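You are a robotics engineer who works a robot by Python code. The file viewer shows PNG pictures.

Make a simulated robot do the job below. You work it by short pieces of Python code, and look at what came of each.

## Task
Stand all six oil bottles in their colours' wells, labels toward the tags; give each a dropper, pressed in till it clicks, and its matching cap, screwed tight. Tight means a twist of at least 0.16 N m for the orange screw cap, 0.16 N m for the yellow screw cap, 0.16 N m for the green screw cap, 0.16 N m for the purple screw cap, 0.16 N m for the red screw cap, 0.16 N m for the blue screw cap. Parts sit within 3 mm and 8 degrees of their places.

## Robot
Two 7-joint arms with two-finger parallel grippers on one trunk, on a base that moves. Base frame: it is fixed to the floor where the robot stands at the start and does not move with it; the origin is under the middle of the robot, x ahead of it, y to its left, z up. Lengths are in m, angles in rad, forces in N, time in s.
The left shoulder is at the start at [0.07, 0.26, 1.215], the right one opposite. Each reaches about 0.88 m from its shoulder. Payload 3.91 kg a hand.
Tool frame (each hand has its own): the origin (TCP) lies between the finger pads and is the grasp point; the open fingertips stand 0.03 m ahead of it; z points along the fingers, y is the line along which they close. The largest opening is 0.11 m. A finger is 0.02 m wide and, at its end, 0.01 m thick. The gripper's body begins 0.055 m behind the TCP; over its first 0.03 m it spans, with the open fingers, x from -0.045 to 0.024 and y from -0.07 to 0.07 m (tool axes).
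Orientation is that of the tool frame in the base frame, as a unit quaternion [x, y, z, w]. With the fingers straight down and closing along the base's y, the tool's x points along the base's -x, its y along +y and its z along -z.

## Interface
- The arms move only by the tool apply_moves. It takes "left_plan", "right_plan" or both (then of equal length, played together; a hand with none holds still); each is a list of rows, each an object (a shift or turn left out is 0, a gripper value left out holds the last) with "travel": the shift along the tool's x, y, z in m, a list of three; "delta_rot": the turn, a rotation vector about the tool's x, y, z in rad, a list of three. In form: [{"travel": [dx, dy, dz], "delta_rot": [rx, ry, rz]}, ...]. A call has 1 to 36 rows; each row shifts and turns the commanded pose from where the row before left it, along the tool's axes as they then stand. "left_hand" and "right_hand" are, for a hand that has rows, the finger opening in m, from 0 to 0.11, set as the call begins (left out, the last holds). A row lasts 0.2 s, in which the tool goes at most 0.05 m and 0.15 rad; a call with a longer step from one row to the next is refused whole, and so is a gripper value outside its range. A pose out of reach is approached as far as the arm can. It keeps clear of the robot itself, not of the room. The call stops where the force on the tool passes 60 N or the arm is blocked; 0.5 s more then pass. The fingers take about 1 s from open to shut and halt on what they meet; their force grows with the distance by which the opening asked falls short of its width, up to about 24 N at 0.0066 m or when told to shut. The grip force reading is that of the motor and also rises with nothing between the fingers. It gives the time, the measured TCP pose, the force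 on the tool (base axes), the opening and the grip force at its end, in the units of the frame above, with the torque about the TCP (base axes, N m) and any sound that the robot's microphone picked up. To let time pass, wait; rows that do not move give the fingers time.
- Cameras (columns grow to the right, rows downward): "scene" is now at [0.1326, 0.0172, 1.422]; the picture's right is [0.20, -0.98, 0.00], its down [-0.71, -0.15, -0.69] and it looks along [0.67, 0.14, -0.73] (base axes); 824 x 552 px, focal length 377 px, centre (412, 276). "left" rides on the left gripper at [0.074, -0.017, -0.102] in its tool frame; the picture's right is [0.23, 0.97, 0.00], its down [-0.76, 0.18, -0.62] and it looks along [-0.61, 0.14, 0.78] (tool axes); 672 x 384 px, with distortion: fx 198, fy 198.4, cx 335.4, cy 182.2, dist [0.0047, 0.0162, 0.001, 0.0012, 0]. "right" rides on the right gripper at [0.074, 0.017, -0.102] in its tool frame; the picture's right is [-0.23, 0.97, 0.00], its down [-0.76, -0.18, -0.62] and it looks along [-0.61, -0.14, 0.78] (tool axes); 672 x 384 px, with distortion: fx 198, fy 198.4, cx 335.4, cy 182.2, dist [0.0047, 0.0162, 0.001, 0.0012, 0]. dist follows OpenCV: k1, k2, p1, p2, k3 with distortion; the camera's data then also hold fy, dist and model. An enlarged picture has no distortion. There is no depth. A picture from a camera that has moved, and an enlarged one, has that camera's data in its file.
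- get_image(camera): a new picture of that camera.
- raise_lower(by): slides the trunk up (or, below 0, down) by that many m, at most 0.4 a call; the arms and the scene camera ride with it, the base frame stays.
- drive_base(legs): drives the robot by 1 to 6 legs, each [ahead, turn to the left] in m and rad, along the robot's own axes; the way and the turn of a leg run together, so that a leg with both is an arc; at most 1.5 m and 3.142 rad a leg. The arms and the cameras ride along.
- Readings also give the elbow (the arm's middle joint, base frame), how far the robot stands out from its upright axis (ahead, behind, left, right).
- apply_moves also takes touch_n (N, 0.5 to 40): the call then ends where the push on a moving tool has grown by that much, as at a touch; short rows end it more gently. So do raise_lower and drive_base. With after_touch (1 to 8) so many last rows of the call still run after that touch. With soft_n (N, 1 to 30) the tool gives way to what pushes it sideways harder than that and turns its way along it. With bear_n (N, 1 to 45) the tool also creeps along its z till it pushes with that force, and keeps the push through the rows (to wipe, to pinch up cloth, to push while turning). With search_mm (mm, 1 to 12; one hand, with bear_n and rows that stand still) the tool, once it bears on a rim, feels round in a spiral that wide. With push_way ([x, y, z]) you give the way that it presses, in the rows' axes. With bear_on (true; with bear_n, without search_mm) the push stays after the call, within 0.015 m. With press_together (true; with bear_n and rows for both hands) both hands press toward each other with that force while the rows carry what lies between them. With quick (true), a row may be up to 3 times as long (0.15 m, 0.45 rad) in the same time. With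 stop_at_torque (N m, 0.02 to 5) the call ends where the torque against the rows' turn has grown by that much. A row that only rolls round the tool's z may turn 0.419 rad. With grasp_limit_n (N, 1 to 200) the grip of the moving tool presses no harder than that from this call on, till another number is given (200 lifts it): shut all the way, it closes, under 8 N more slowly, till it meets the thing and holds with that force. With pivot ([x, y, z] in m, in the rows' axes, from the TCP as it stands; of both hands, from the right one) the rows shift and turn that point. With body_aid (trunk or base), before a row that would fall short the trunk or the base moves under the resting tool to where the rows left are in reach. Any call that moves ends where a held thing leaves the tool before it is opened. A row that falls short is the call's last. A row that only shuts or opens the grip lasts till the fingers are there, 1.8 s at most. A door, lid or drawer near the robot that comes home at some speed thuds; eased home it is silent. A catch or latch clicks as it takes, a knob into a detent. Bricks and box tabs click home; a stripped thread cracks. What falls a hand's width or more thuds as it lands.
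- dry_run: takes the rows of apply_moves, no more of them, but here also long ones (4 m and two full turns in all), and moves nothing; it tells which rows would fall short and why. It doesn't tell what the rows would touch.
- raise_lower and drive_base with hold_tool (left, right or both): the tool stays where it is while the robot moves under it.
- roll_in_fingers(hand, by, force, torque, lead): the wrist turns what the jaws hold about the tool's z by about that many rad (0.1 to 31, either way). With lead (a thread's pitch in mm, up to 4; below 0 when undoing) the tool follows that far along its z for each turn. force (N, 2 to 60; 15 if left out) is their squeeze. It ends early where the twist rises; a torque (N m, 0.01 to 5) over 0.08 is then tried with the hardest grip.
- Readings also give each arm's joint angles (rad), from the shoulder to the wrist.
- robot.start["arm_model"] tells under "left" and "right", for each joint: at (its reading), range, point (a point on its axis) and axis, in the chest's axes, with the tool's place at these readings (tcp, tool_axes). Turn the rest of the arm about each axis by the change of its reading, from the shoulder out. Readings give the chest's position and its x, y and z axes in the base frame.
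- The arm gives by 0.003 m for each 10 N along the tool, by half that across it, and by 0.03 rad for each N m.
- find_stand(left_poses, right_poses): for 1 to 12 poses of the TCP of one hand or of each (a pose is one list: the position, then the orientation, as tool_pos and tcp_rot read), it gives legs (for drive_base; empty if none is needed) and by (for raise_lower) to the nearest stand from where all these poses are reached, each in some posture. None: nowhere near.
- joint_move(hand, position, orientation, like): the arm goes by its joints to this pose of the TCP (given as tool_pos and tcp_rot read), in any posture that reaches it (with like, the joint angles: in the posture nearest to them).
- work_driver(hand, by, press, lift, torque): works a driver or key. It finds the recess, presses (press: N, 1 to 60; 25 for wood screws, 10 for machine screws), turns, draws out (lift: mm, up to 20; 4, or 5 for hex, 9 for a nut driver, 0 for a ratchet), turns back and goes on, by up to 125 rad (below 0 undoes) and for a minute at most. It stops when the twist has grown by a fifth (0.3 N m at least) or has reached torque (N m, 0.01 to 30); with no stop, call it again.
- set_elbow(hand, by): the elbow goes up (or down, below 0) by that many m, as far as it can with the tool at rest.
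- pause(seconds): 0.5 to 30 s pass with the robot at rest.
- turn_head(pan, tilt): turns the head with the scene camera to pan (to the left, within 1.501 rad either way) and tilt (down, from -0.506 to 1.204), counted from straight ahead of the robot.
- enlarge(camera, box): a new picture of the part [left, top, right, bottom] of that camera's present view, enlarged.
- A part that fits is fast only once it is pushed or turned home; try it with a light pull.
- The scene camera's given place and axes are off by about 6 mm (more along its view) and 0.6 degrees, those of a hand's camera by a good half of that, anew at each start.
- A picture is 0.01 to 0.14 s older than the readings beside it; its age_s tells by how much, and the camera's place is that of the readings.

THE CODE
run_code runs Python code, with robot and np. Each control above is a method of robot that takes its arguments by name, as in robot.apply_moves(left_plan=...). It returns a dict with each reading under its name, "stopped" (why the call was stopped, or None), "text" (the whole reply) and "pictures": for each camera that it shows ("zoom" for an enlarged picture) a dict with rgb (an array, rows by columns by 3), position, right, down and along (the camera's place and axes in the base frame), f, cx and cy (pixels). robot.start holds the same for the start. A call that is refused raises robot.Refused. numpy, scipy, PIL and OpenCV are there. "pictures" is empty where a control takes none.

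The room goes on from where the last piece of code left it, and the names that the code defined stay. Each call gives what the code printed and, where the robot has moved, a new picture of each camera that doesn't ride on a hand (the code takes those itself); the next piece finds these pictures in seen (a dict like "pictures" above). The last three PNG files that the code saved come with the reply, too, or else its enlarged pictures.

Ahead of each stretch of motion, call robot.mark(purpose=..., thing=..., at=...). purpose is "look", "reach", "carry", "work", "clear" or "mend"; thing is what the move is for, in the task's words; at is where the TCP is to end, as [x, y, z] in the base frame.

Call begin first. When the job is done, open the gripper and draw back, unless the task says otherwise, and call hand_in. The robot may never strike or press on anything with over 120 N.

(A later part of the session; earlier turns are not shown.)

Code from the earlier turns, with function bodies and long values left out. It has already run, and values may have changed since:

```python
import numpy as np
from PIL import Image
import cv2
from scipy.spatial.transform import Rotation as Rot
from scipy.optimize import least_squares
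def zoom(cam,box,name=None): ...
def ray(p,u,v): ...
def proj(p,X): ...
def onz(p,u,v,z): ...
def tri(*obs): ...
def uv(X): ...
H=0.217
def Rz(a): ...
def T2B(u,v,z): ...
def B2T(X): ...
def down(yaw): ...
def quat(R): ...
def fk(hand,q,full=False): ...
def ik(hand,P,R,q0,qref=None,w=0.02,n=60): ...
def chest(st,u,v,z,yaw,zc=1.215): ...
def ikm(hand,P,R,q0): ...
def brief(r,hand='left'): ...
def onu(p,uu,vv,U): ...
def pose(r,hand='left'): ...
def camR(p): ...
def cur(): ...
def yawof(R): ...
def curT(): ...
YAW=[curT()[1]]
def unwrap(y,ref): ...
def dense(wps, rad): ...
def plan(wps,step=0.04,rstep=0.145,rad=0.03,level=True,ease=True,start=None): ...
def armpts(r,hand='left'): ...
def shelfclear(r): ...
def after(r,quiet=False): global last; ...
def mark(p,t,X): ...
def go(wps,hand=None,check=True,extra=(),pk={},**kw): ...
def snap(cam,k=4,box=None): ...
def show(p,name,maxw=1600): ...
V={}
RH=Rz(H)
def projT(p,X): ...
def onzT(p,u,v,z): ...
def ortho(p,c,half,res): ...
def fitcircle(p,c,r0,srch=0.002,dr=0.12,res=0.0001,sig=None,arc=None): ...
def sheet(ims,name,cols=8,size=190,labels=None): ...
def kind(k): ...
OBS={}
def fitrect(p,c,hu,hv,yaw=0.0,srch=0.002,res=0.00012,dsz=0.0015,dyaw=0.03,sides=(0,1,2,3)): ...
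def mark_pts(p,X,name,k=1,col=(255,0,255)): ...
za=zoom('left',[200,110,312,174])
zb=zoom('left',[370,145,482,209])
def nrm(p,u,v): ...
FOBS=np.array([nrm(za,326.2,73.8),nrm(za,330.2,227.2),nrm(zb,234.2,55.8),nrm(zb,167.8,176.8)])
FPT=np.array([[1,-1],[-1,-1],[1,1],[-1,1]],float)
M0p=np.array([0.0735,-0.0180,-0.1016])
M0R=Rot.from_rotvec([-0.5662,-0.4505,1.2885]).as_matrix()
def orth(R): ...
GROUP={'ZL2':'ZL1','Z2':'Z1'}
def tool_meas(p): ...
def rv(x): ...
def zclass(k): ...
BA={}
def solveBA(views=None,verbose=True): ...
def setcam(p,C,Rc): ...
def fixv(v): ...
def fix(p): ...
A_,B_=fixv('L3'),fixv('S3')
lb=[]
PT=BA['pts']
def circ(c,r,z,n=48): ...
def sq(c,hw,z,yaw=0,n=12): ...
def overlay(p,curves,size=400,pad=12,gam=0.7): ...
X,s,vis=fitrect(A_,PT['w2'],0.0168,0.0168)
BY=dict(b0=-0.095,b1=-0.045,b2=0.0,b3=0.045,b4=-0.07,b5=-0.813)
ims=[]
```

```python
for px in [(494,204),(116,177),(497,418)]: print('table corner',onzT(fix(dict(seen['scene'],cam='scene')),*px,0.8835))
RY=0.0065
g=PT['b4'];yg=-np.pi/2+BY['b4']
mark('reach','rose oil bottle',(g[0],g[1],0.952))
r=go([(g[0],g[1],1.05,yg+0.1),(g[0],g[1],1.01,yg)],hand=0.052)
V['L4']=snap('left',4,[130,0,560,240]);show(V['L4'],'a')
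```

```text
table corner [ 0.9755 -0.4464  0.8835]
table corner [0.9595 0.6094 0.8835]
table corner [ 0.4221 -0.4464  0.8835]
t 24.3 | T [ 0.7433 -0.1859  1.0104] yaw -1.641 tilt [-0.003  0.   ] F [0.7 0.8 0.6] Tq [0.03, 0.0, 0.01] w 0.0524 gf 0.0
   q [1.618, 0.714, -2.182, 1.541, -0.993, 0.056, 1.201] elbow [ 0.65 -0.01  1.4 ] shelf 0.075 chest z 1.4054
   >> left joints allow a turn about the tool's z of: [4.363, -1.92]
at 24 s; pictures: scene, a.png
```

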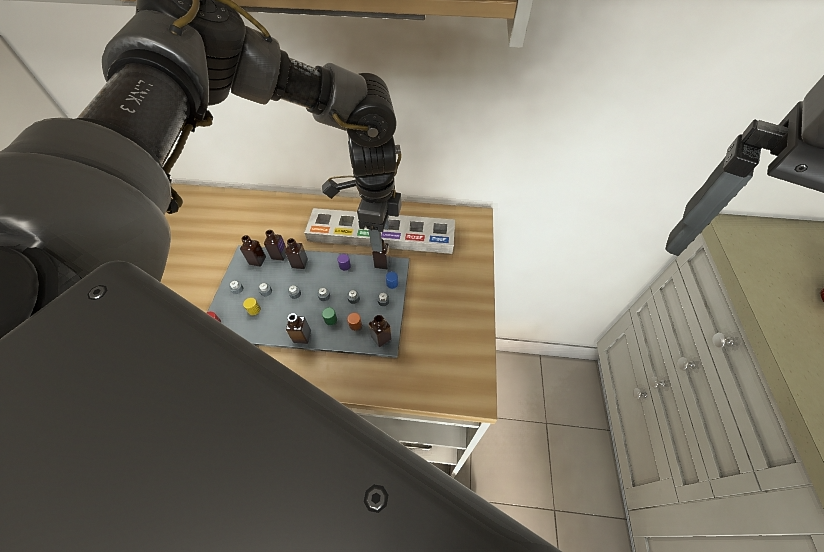

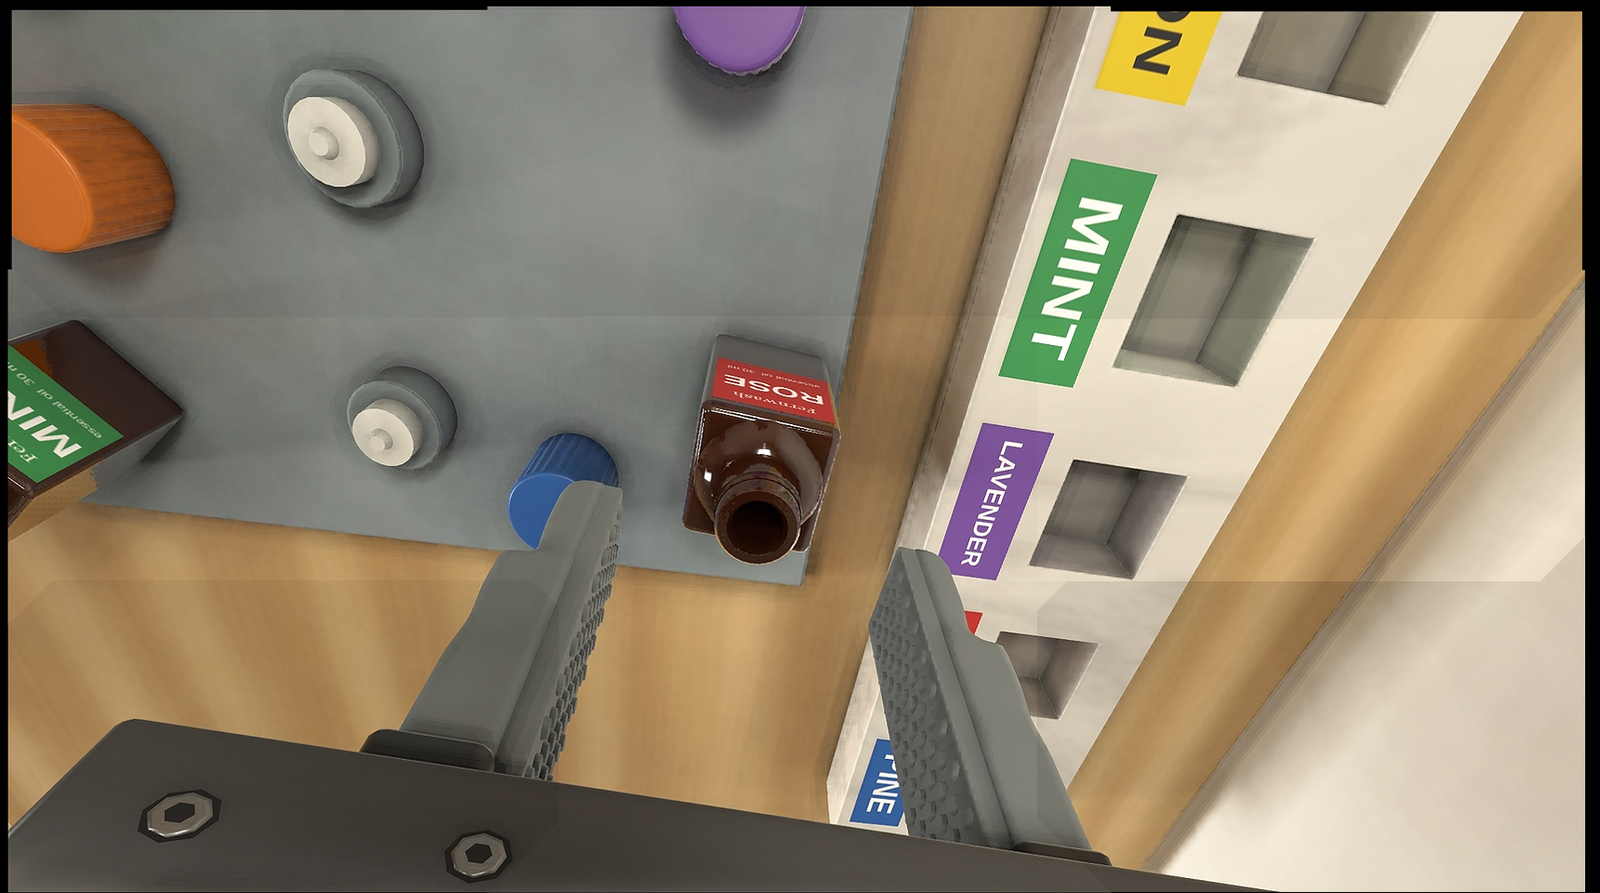

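```python
def feat(p,k,c,srch=0.002):
    zc=zclass(k)
    if zc=='w': X,s,vis=fitrect(p,c,0.01675,0.01675,RY,srch=srch,dsz=0.0004,dyaw=0.015);l='%.1f %.1f'%(s[0]*2000,s[1]*2000)
    elif zc=='t': X,s,vis=fitrect(p,c,0.0099,0.023,RY,srch=srch,dsz=0.0004,dyaw=0.015);l='%.1f %.1f'%(s[0]*2000,s[1]*2000)
    else:
        r0=dict(d=0.00797,b=0.0062,n=0.0062,c=0.013,h=0.013)[zc];X,s,vis=fitcircle(p,c,r0,srch=srch,dr=0.03);l='%.2f'%(s*1000)
    return X,vis,k+' '+l
def observe(vn,ks,name='b',srch=0.0025):
    p=fix(V[vn]);OBS[vn]={};ims=[];lb=[]
    for k in ks:
        X,vis,l=feat(p,k,BA['pts'][k],srch);OBS[vn][k]=projT(p,X)[0];ims.append(vis);lb.append(l);print(k,((X-BA['pts'][k])[:2]*1000).round(2),end='; ')
    print()
    if name: sheet(ims,name,8,190,lb)
def toolT(vn):
    C,Rc=BA['cams'][vn];R=Rc@BA['MR'].T;P=C-R@BA['Mp'];return B2T(P),unwrap(yawof(R)-H,YAW[0]),B2T(R[:,2])[:2]
observe('L4',['d4','d5','b4','t2','w2','w3'])
solveBA();PT=BA['pts'];print(toolT('L4'),PT['b4'],PT['w4'])
```

```text
d4 [ 0.72 -1.45]; d5 [ 0.53 -1.36]; b4 [ 0.12 -1.64]; t2 [ 0.3  -1.75]; w2 [ 0.25 -1.83]; w3 [ 0.25 -1.69]; 
cost 14.388285991268862 n 235
left mount [-2.0215  4.1211  3.5453 -1.1469 -4.5258  5.0877] sd [0.54 0.32 0.97 1.63 1.68 1.23]
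scene [ 2.1882  3.1405  2.3758 -9.2018  1.1763 -2.5585] fing [0.0097 0.0553 0.0299]
z {'b': np.float64(0.9695), 'c': np.float64(0.9171), 'd': np.float64(0.9095), 't': np.float64(0.9128), 'w': np.float64(0.9124)} 0.0012
L3 rms 0.07 max 0.28 purple [ 0.  -0.7  0.  -0.4 -0.2 -0.3]
S3 rms 0.05 max 0.17 purple [ 0.  -0.   0.1  0.1  0.4  0. ]
Z1 rms 0.1 max 0.19 green [-0.   0.2 -0.6 -0.4 -0.4 -0. ]
ZL1 rms 0.19 max 0.37 green [ 0.8  0.6  0.2  0.3  0.7 -0.9]
Z2 rms 0.03 max 0.05 w2 [-0.   0.2 -0.6 -0.4 -0.4 -0. ]
L4 rms 0.03 max 0.05 b4 [-0.2  0.5 -0.  -0.1  0.6  0.7]
fing rms 0.17 max 0.26  
(array([ 0.7437, -0.1863,  1.0103]), np.float64(-1.6393618505847436), array([-0.0022, -0.0002])) [ 0.7438 -0.1845  0.9695] [ 0.8471 -0.2541  0.9124]
at 24 s; pictures: b.png
```

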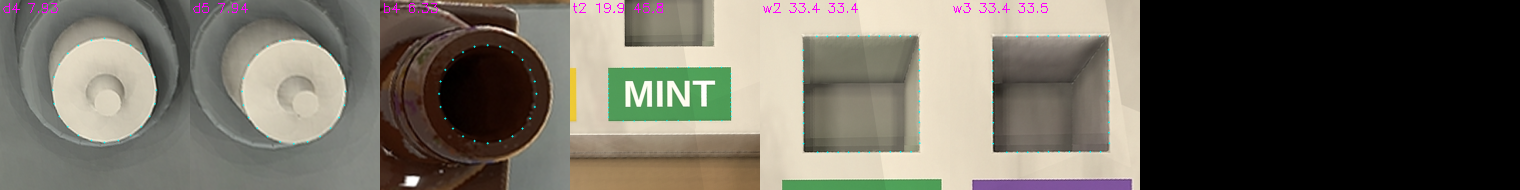

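```python
def toolB(vn):
    C,Rc=BA['cams'][vn];R=Rc@BA['MR'].T;return C-R@BA['Mp'],R
ZERO={'travel':[0,0,0],'delta_rot':[0,0,0]}
def grip(w,n=1,**kw): return after(robot.apply_moves(left_plan=[ZERO]*n,left_hand=w,**kw))
g=PT['b4']
r=go([(g[0],g[1],0.99,yg),(g[0],g[1],0.952,yg)],pk=dict(start=toolB('L4'),step=0.025))
r=grip(0.02)
V['L5']=snap('left',4,[130,0,560,240]);show(V['L5'],'a')
```

```text
t 25.5 | T [ 0.7445 -0.1837  0.9512] yaw -1.641 tilt [0.002 0.001] F [-0.1 -0.1 -0.1] Tq [0.0, 0.0, 0.02] w 0.0524 gf 0.0
   q [1.484, 0.675, -2.182, 1.424, -0.904, 0.019, 1.147] elbow [ 0.65 -0.03  1.36] shelf 0.102 chest z 1.4054
   >> left joints allow a turn about the tool's z of: [4.189, -2.094]
t 26.3 | T [ 0.7445 -0.1836  0.9509] yaw -1.641 tilt [0.004 0.001] F [ 0.6 -0.1  0.3] Tq [0.0, 0.0, 0.01] w 0.0312 gf 24.2
   q [1.484, 0.675, -2.182, 1.424, -0.904, 0.019, 1.147] elbow [ 0.65 -0.03  1.36] shelf 0.102 chest z 1.4054
   >> left joints allow a turn about the tool's z of: [4.189, -2.094]
at 26 s; pictures: scene, a.png
```

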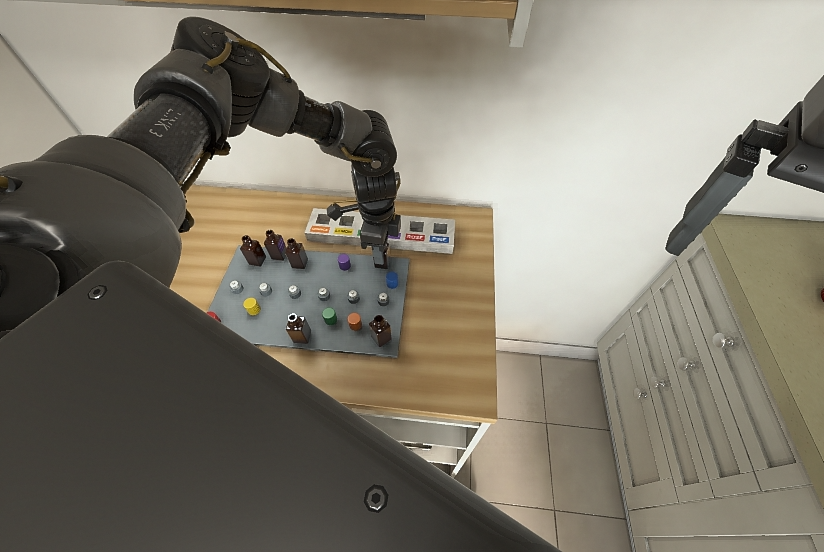

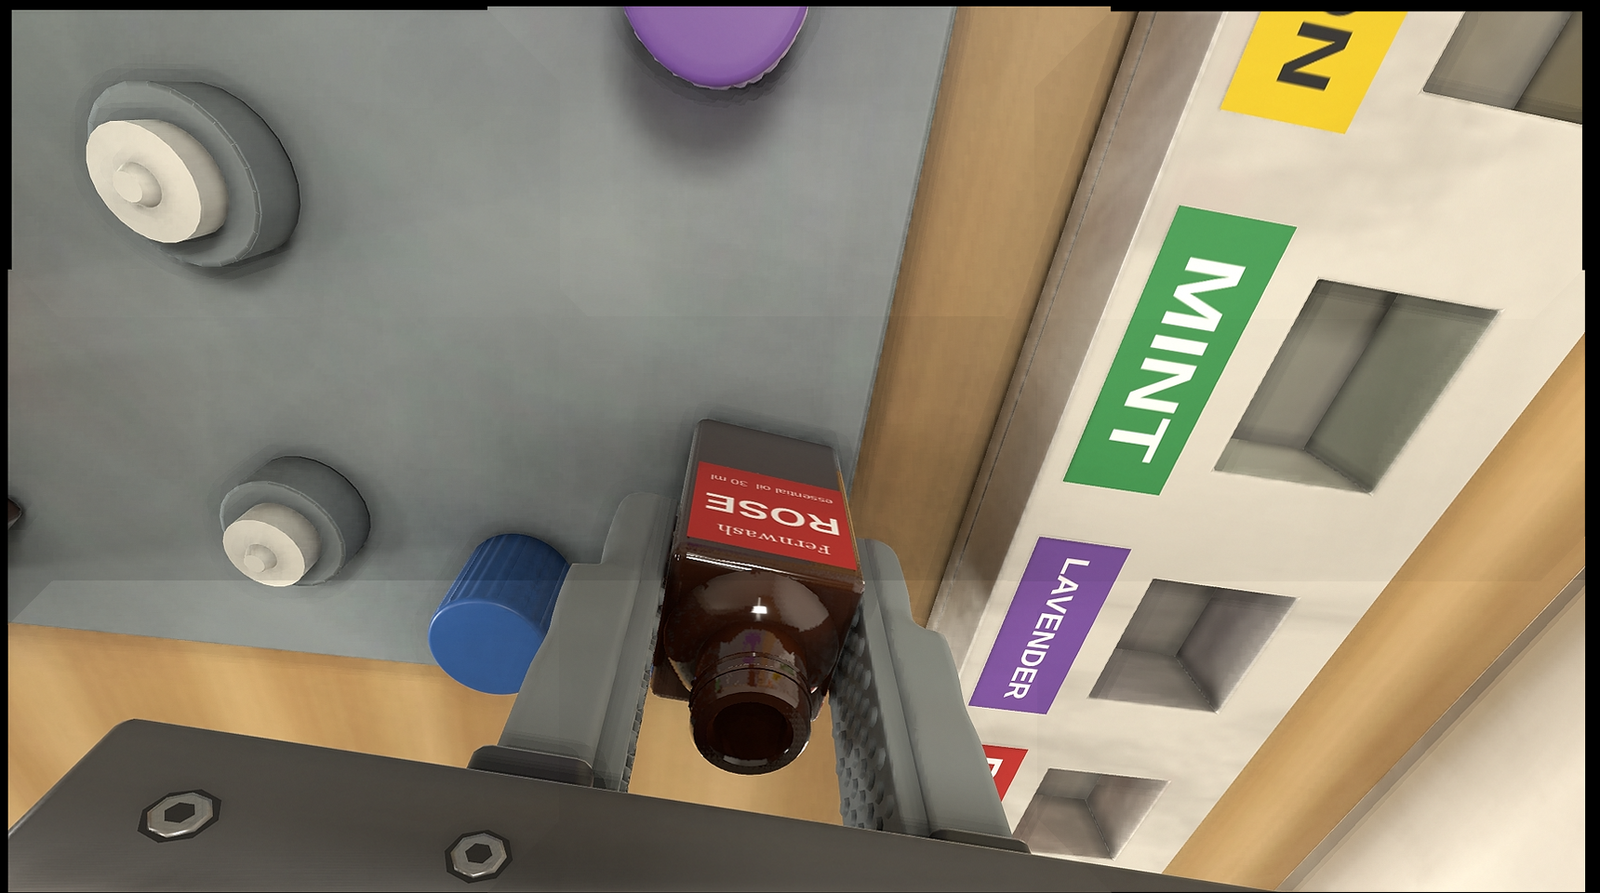

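```python
observe('L5',['d4','d5','t2','t3','w2','w3'])
solveBA();PT=BA['pts'];print(toolT('L5'))
def inhand(vn,c,r0,dr=0.03,srch=0.002):
    X,rr,vis=fitcircle(fixv(vn),c,r0,srch=srch,dr=dr);P,R=toolB(vn)
    return X,R.T@(T2B(*X)-P),rr,vis
X,o,rr,vis=inhand('L5',PT['b4'],0.0062);print(X,o,rr)
X2,o2,rr2,vis2=inhand('L5',PT['b4'],0.0083);print(X2,o2,rr2)
ZM=PT['b4'][2]-0.0825
P,R=toolB('L5');OB=R.T@(T2B(X[0],X[1],ZM)-P);print('bottom in tool',OB)
ov=overlay(fixv('L5'),[sq(X,0.0155,0.9455,yg),sq(X,0.0155,ZM,yg),circ(X,0.0083,X[2])])
sheet([vis,vis2,ov],'a',3,400)
```

```text
d4 [ 0.44 -0.03]; d5 [0.32 0.04]; t2 [-0.03 -0.05]; t3 [0.01 0.04]; w2 [-0.24 -0.03]; w3 [-0.11  0.13]; 
cost 14.920404077029675 n 253
left mount [-2.0923  4.1089  3.5375 -0.7278 -4.3619  5.1551] sd [0.51 0.3  0.95 1.5  1.61 1.21]
scene [ 2.3643  3.1351  2.1165 -9.3618  1.1258 -2.5346] fing [0.0097 0.0553 0.0299]
z {'b': np.float64(0.9693), 'c': np.float64(0.9168), 'd': np.float64(0.9093), 't': np.float64(0.9125), 'w': np.float64(0.9121)} 0.0011
L3 rms 0.07 max 0.27 purple [ 0.  -0.7 -0.  -0.6 -0.4 -0.3]
S3 rms 0.05 max 0.17 purple [ 0.  -0.1  0.1  0.1  0.4  0. ]
Z1 rms 0.1 max 0.2 green [-0.1  0.3 -0.6 -0.4 -0.4 -0. ]
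ZL1 rms 0.18 max 0.37 green [ 0.8  0.8  0.2  0.3  0.6 -1. ]
Z2 rms 0.04 max 0.07 w2 [-0.1  0.3 -0.6 -0.4 -0.4 -0. ]
L4 rms 0.03 max 0.05 b4 [-0.1  0.5 -0.2 -0.3  0.6  0.7]
L5 rms 0.02 max 0.04 w2 [-0.1  0.   0.2  0.5 -0.1  0.1]
fing rms 0.17 max 0.26  
(array([ 0.7446, -0.1836,  0.9505]), np.float64(-1.6392433665855592), array([0.0039, 0.0006]))
[ 0.7446 -0.1848  0.9693] [-0.0012  0.0002 -0.0188] 0.0063935108571428565
[ 0.7446 -0.1847  0.9693] [-0.0011  0.0002 -0.0188] 0.008271827428571429
bottom in tool [-0.0012 -0.0002  0.0637]
at 26 s; pictures: b.png, a.png
```

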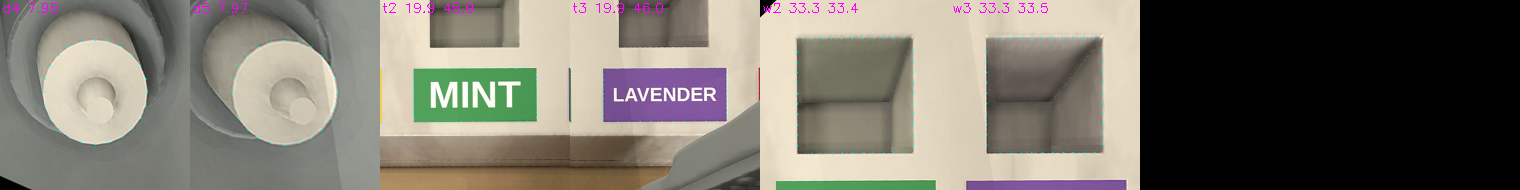

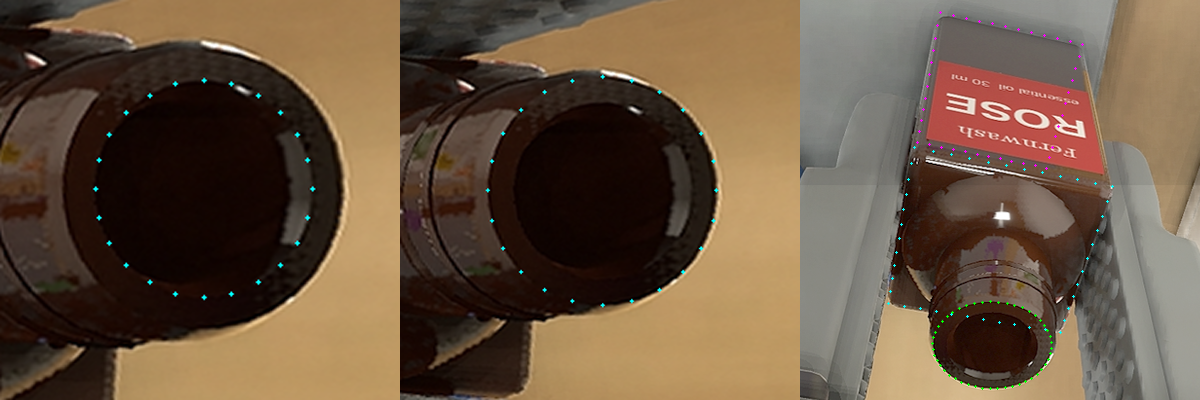

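```python
def tcp_for(X,o,yaw): return np.array(X)-down(yaw)@np.array(o)
w=PT['w4'];tp=tcp_for((w[0],w[1],w[2]+0.007),OB,RY);c0=curT()[0]
mark('carry','rose oil bottle',tcp_for((w[0],w[1],w[2]-0.024),OB,RY))
r=go([(c0[0],c0[1],1.0,yg+0.15),(tp[0],tp[1],1.005,RY-0.12),(*tp,RY)],pk=dict(start=toolB('L5'),rad=0.02))
V['L6']=snap('left',4,[130,0,560,240]);show(V['L6'],'a')
```

```text
t 29.4 | T [ 0.8441 -0.2549  0.9824] yaw 0.003 tilt [-0.002 -0.002] F [-0.7 -1.1 -0.8] Tq [-0.01, -0.02, 0.0] w 0.0312 gf 24.1
   q [1.389, 0.339, -1.925, 0.592, -1.187, 0.239, 2.342] elbow [ 0.64 -0.15  1.33] shelf 0.1 chest z 1.403
   >> left joints allow a turn about the tool's z of: [5.76, -1.222]
at 29 s; pictures: scene, a.png
```

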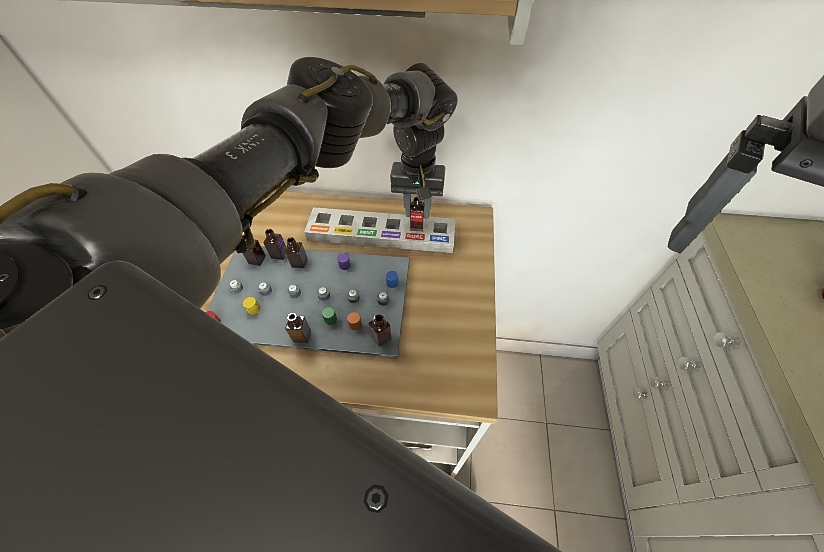

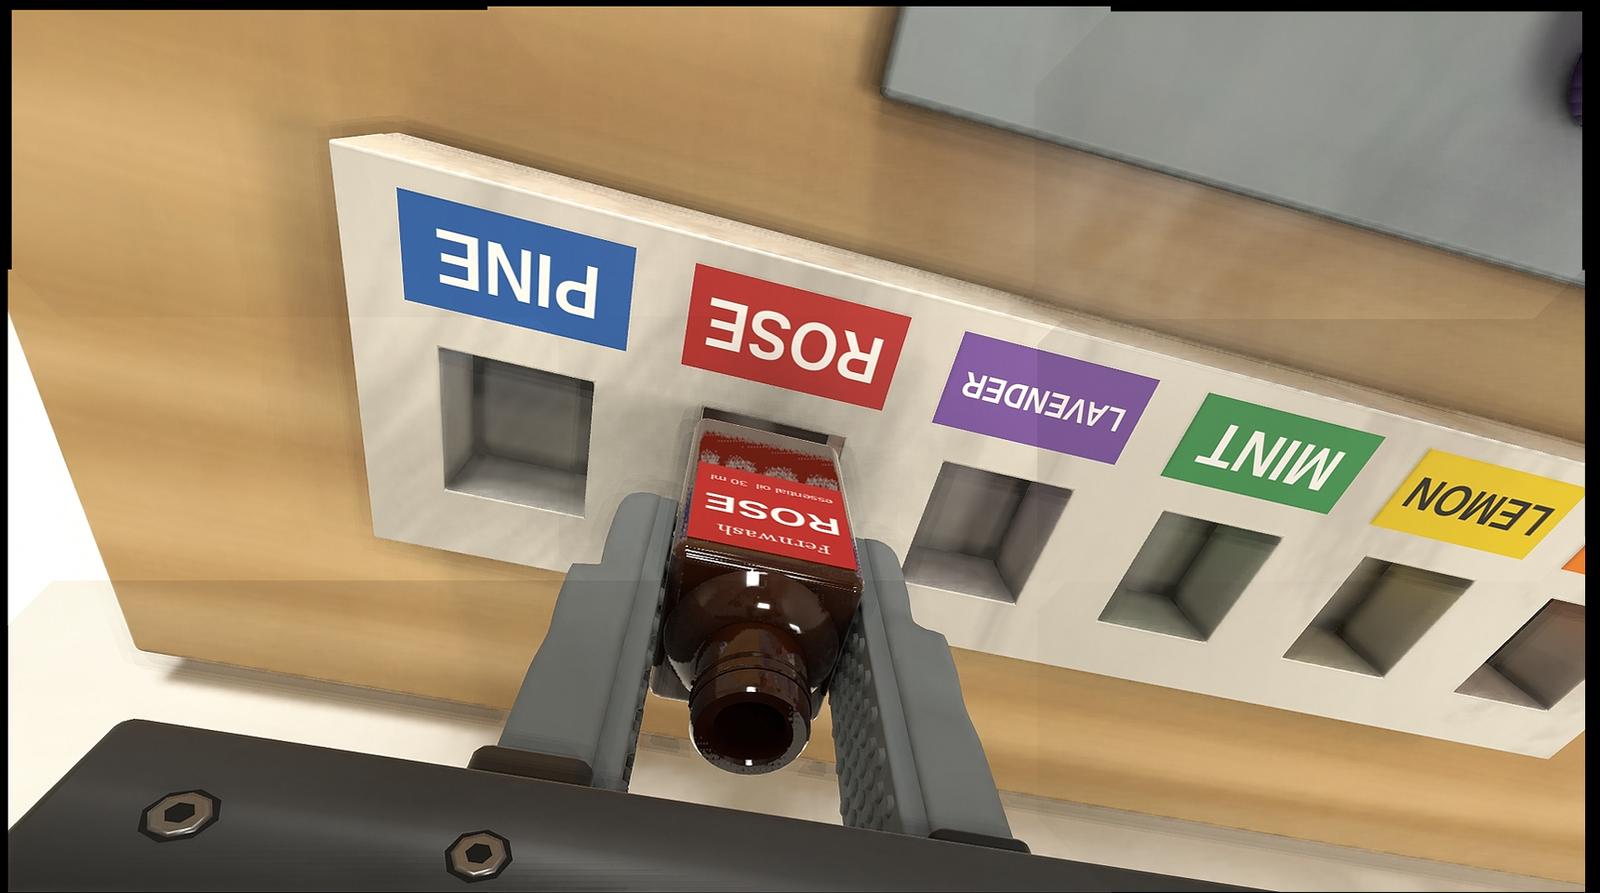

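```python
observe('L6',['t5','t4','t3','t2','t1','w5','w2','w1'],srch=0.003)
solveBA();PT=BA['pts'];print(toolT('L6'))
P,R=toolB('L5');X,o,rr,vis=inhand('L5',PT['b4'],0.0083);ZM=PT['b4'][2]-0.0825;OB=R.T@(T2B(X[0],X[1],ZM)-P);print(OB)
P,R=toolB('L6');print('bottom',B2T(P+R@OB),'well',PT['w4'],'rack yaw',np.arctan2(PT['w5'][0]-PT['w0'][0],PT['w0'][1]-PT['w5'][1]))
```

```text
t5 [-0.34  1.2 ]; t4 [-0.3   0.99]; t3 [-0.31  0.76]; t2 [-0.27  0.47]; t1 [-0.21  0.17]; w5 [-0.3  1.1]; w2 [-0.29  0.43]; w1 [-0.26  0.09]; 
cost 16.473665560639724 n 275
left mount [-1.9642  3.9307  3.2203 -0.5706 -3.4874  5.0454] sd [0.45 0.25 0.86 1.42 1.37 1.14]
scene [ 2.2569  3.0394  2.5721 -9.3111  0.7014 -2.8347] fing [0.0097 0.0554 0.0299]
z {'b': np.float64(0.9696), 'c': np.float64(0.9172), 'd': np.float64(0.9096), 't': np.float64(0.9129), 'w': np.float64(0.9124)} 0.0009
L3 rms 0.07 max 0.27 purple [ 0.1 -0.5 -0.3 -0.9 -0.5 -0.4]
S3 rms 0.06 max 0.18 purple [ 0.  -0.   0.   0.1  0.3  0. ]
Z1 rms 0.1 max 0.19 green [-0.1  0.1 -0.5 -0.3 -0.3  0. ]
ZL1 rms 0.18 max 0.37 green [ 0.8  0.8  0.2  0.1  0.6 -1.1]
Z2 rms 0.04 max 0.08 w2 [-0.1  0.1 -0.5 -0.3 -0.3  0. ]
L4 rms 0.03 max 0.06 b4 [-0.2  0.6 -0.3 -0.3  0.8  0.7]
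L5 rms 0.03 max 0.05 w2 [-0.3  0.2  0.1  0.6  0.   0.1]
L6 rms 0.02 max 0.03 w2 [ 0.3 -0.4  0.5  0.3  0.2  0.4]
fing rms 0.17 max 0.27  
(array([ 0.8443, -0.255 ,  0.9832]), np.float64(0.004917951521602015), array([-0.0001, -0.0009]))
[-0.001  -0.0003  0.0633]
bottom [ 0.8453 -0.2553  0.9199] well [ 0.8472 -0.2537  0.9124] rack yaw 0.004616007575731638
at 29 s; pictures: b.png
```

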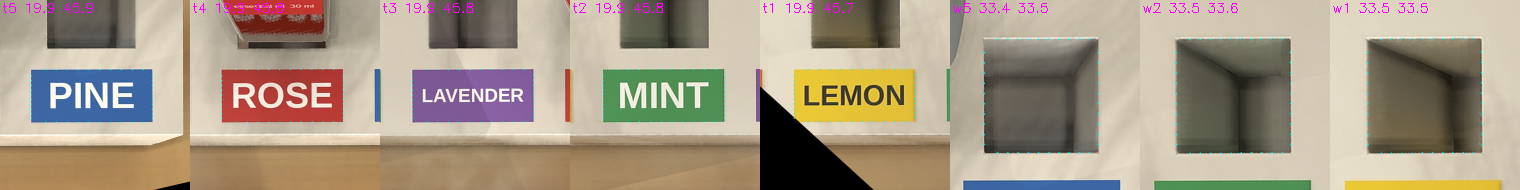

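```python
RY=0.0046
w=PT['w4'];t1=tcp_for((w[0],w[1],w[2]+0.005),OB,RY);t2=tcp_for((w[0],w[1],w[2]-0.027),OB,RY)
r=go([(*t1,RY),(*t2,RY)],pk=dict(start=toolB('L6'),step=0.004,rad=0.001,ease=False),touch_n=4)
print('bottom z',curT()[0][2]-OB[2])
za=zoom('left',[230,60,440,180],'a')
```

```text
t 32.0 | T [ 0.8473 -0.2529  0.9516] yaw 0.001 tilt [-0.002 -0.002] F [ 1.5 -0.3 -1. ] Tq [0.0, 0.0, 0.0] w 0.0312 gf 24.2
   q [1.323, 0.239, -2.077, 0.386, -1.1, 0.405, 2.32] elbow [ 0.62 -0.19  1.3 ] shelf 0.133 chest z 1.404
   >> left joints allow a turn about the tool's z of: [5.76, -0.698]
   >> stopped in row 9 (left hand): the force on the tool changed by as much as was asked; the commanded pose now lies on the row's line, as far along as the tool got
bottom z 0.888276531123519
at 32 s; pictures: scene, a.png
```

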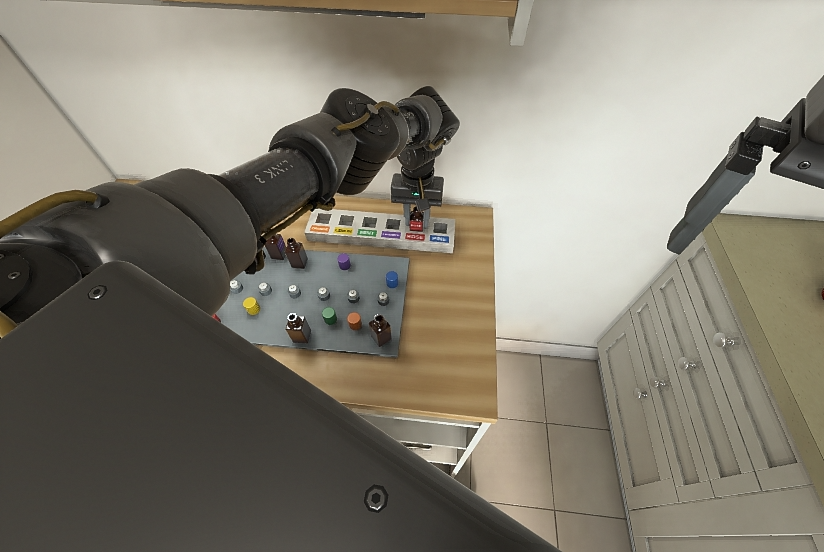

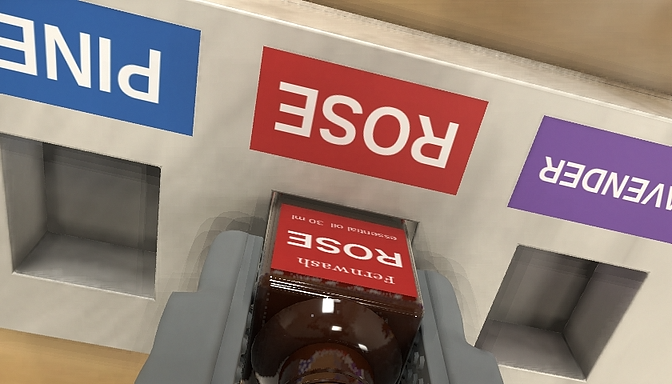

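```python
c0=curT()[0]
mark('clear','rose oil bottle',(c0[0],c0[1],1.01))
r=grip(0.043)
g=PT['b2'];yg=-np.pi+BY['b2']
mark('reach','next oil bottle',(g[0],g[1],0.952))
r=go([(c0[0],c0[1],1.025,RY),(g[0]+0.005,g[1]-0.02,1.03,yg+0.2),(g[0],g[1],1.012,yg)],pk=dict(rad=0.018))
V['L7']=snap('left',4,[130,0,560,240]);show(V['L7'],'a')
```

```text
t 32.5 | T [ 0.8474 -0.2512  0.9517] yaw 0.001 tilt [-0.002 -0.002] F [-0.8 -0.9 -0.6] Tq [0.02, 0.0, -0.03] w 0.0428 gf 0.0
   q [1.325, 0.25, -2.058, 0.403, -1.105, 0.382, 2.318] elbow [ 0.63 -0.19  1.3 ] shelf 0.131 chest z 1.4041
   >> left joints allow a turn about the tool's z of: [5.76, -0.698]
t 37.9 | T [0.7226 0.0068 1.0117] yaw -3.144 tilt [-0.002  0.002] F [-0.5  0.9  0.3] Tq [0.0, 0.01, -0.02] w 0.0428 gf 0.0
   q [1.628, 1.18, -2.15, 1.637, -1.045, -0.01, -0.686] elbow [0.57 0.15 1.39] shelf 0.104 chest z 1.4037
   >> left joints allow a turn about the tool's z of: [2.269, -3.665]
at 38 s; pictures: scene, a.png
```

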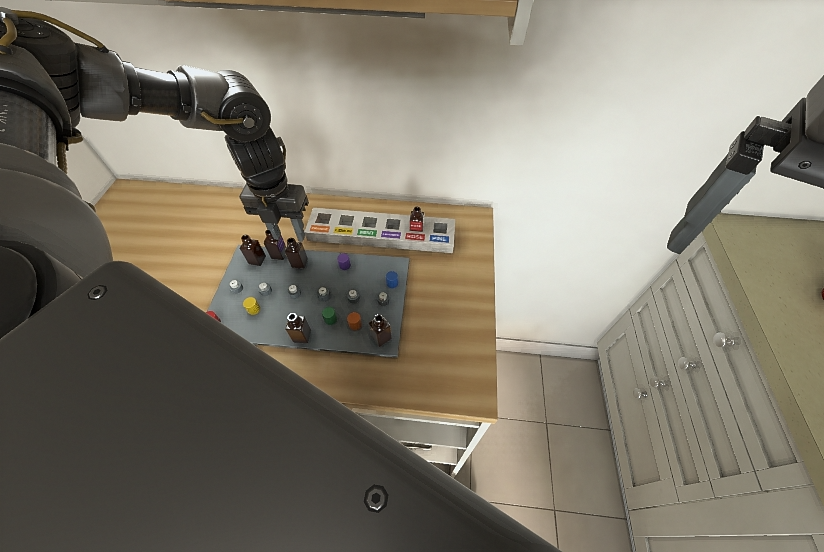

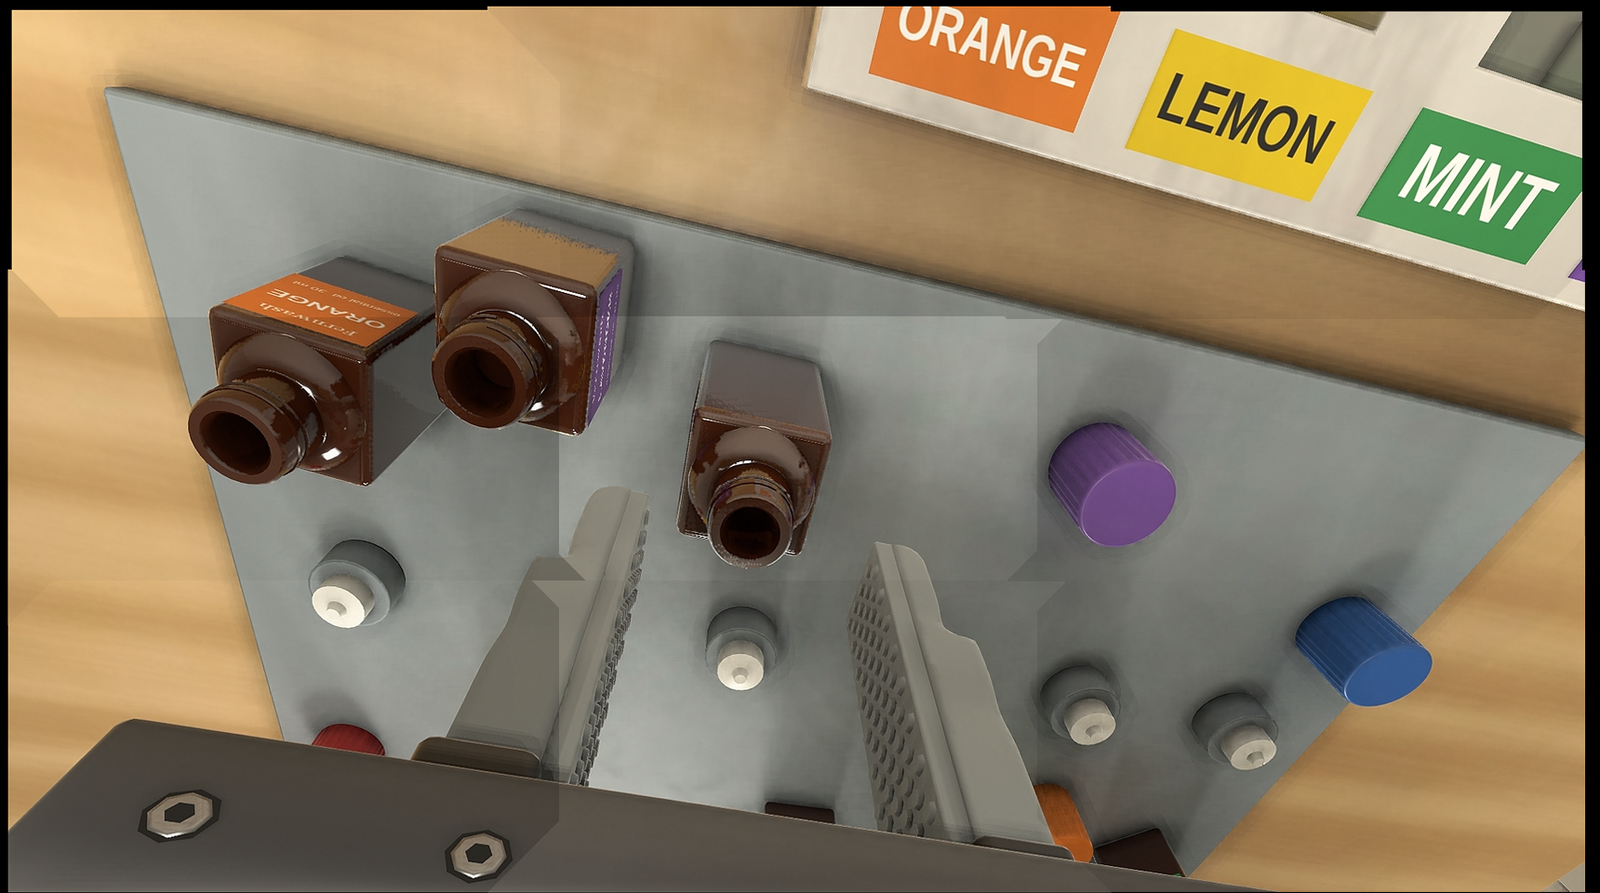

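```python
for v in OBS:
    if 'b4' in OBS[v] and v=='L7': OBS[v].pop('b4')
observe('L7',['t1','d0','d2','d4','d5','b0','b1','b2','purple','blue'])
solveBA();PT=BA['pts'];print(toolT('L7'),PT['b2'])
za=zoom('left',[270,85,382,149]);zb=zoom('left',[300,185,412,249])
Image.fromarray(np.vstack([za['rgb'],zb['rgb']])).resize((1344,1536),Image.BICUBIC).save('a.png')
```

```text
t1 [-0.09 -0.46]; d0 [ 0.26 -0.42]; d2 [ 0.22 -0.28]; d4 [0.2  0.05]; d5 [0.22 0.28]; b0 [ 0.01 -0.59]; b1 [ 0.08 -0.66]; b2 [-0.01 -0.54]; purple [ 0.56 -0.36]; blue [0.29 0.29]; 
cost 20.725187032241635 n 301
left mount [-1.9626  3.8112  3.3409 -1.1445 -2.8818  5.1712] sd [0.35 0.21 0.74 1.09 1.2  1.08]
scene [ 2.2131  3.3266  3.0377 -8.8724  0.8558 -2.9723] fing [0.0097 0.0554 0.0299]
z {'b': np.float64(0.9696), 'c': np.float64(0.917), 'd': np.float64(0.9096), 't': np.float64(0.9129), 'w': np.float64(0.9124)} 0.0008
L3 rms 0.12 max 0.5 purple [ 0.1 -0.7 -0.4 -1.3 -0.4 -0.6]
S3 rms 0.06 max 0.15 green [ 0.   0.   0.1 -0.   0.4  0. ]
Z1 rms 0.1 max 0.21 red [-0.1 -0.1 -0.5 -0.2 -0.4  0. ]
ZL1 rms 0.17 max 0.33 green [ 0.9  0.4  0.1 -0.1  0.5 -1.3]
Z2 rms 0.03 max 0.07 w2 [-0.1 -0.1 -0.5 -0.2 -0.4  0. ]
L4 rms 0.03 max 0.06 b4 [-0.2  0.6 -0.3 -0.2  0.9  0.4]
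L5 rms 0.03 max 0.05 w2 [-0.2  0.1  0.1  0.7  0.  -0.2]
L6 rms 0.02 max 0.03 t2 [ 0.2 -0.4  0.5 -0.   0.1  0.4]
L7 rms 0.07 max 0.16 purple [-0.1  0.3  0.1 -0.8 -0.1  0.8]
fing rms 0.17 max 0.27  
(array([0.7221, 0.007 , 1.0115]), np.float64(-3.140870121535336), array([-0.002 , -0.0001])) [0.7218 0.0081 0.9696]
at 38 s; pictures: b.png, a.png
```

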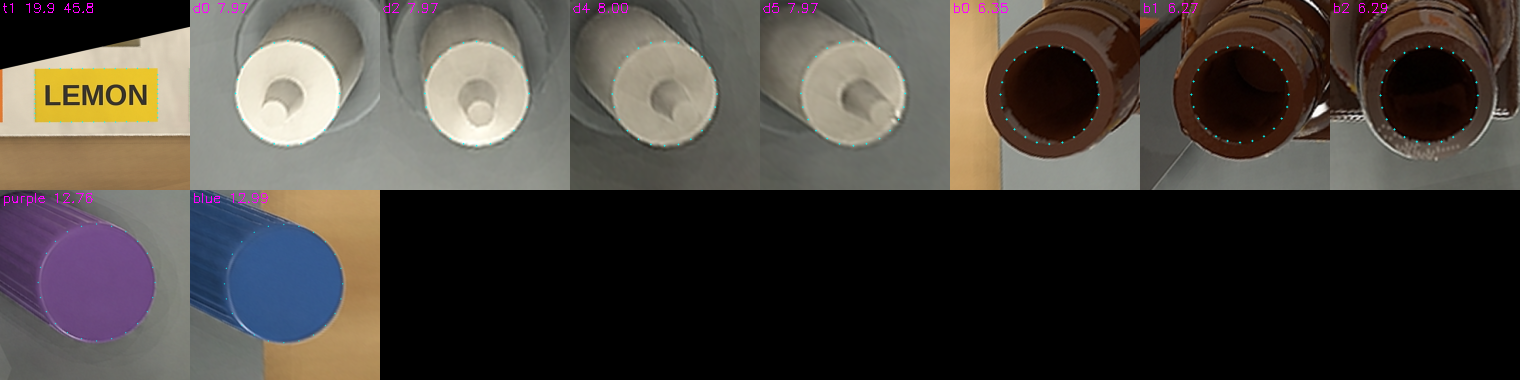

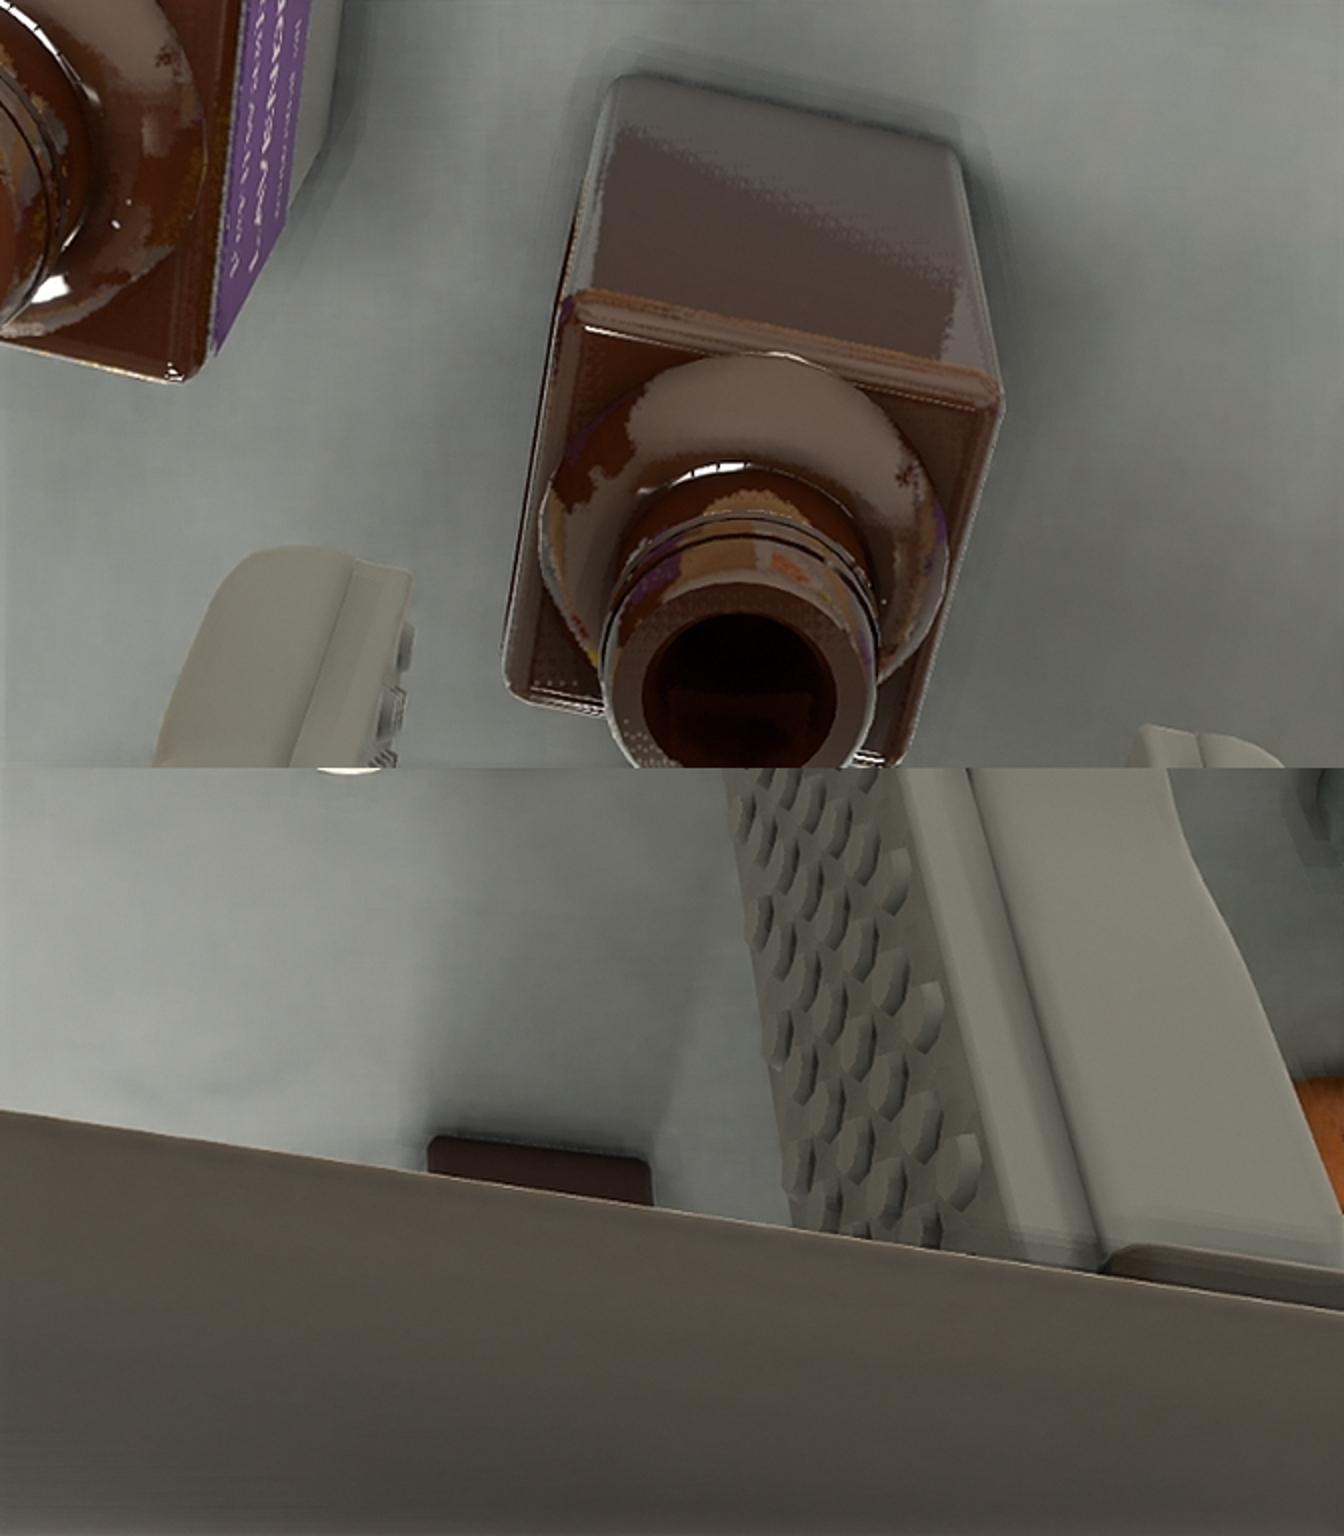

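```python
OBS['L3'].pop('purple',None)
g=PT['b2']
r=go([(g[0],g[1],0.995,yg),(g[0],g[1],0.951,yg)],pk=dict(start=toolB('L7'),step=0.025))
r=grip(0.02)
V['L8']=snap('left',4,[130,0,560,240])
observe('L8',['t1','d0','purple'],srch=0.002)
solveBA(verbose=False);PT=BA['pts'];print(toolT('L8'))
def held_bottle(vn,k):
    X,o,rr,vis=inhand(vn,PT[k],0.0083);X2,o2,rr2,vis2=inhand(vn,PT[k],0.0063);print('mouth',X,o,rr,o2,rr2)
    P,R=toolB(vn);OB=R.T@(T2B(X[0],X[1],X[2]-0.0825)-P);print('bottom in tool',OB)
    ov=overlay(fixv(vn),[sq(X,0.0155,0.9455,YAW[0]),sq(X,0.0155,X[2]-0.0825,YAW[0]),circ(X,0.0083,X[2])])
    return OB,[vis,vis2,ov]
OB,vs=held_bottle('L8','b2');sheet(vs,'a',3,400)
```

```text
t 39.1 | T [0.7211 0.0074 0.9504] yaw -3.14 tilt [0.004 0.002] F [-0.6  0.5 -0.4] Tq [0.0, 0.0, 0.0] w 0.0428 gf 0.1
   q [1.459, 1.114, -2.154, 1.529, -0.885, -0.028, -0.712] elbow [0.58 0.13 1.37] shelf 0.138 chest z 1.4037
   >> left joints allow a turn about the tool's z of: [2.269, -3.84]
t 39.6 | T [0.7214 0.0075 0.9501] yaw -3.14 tilt [0.004 0.002] F [0.6 0.3 0.3] Tq [0.01, 0.0, -0.01] w 0.0319 gf 24.0
   q [1.457, 1.114, -2.152, 1.527, -0.885, -0.026, -0.712] elbow [0.58 0.13 1.37] shelf 0.138 chest z 1.4037
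   >> left joints allow a turn about the tool's z of: [2.269, -3.84]
t1 [-0.24  0.77]; d0 [-1.04  0.86]; purple [-0.27  0.62]; 
(array([0.7225, 0.0069, 0.9502]), np.float64(-3.1406660681042844), array([0.0038, 0.0017]))
mouth [0.7212 0.0069 0.9697] [-0.0012 -0.0001 -0.0196] 0.008254089142857144 [-0.0012 -0.     -0.0196] 0.00639468
bottom in tool [-0.0015  0.0001  0.0629]
at 40 s; pictures: scene, b.png, a.png
```

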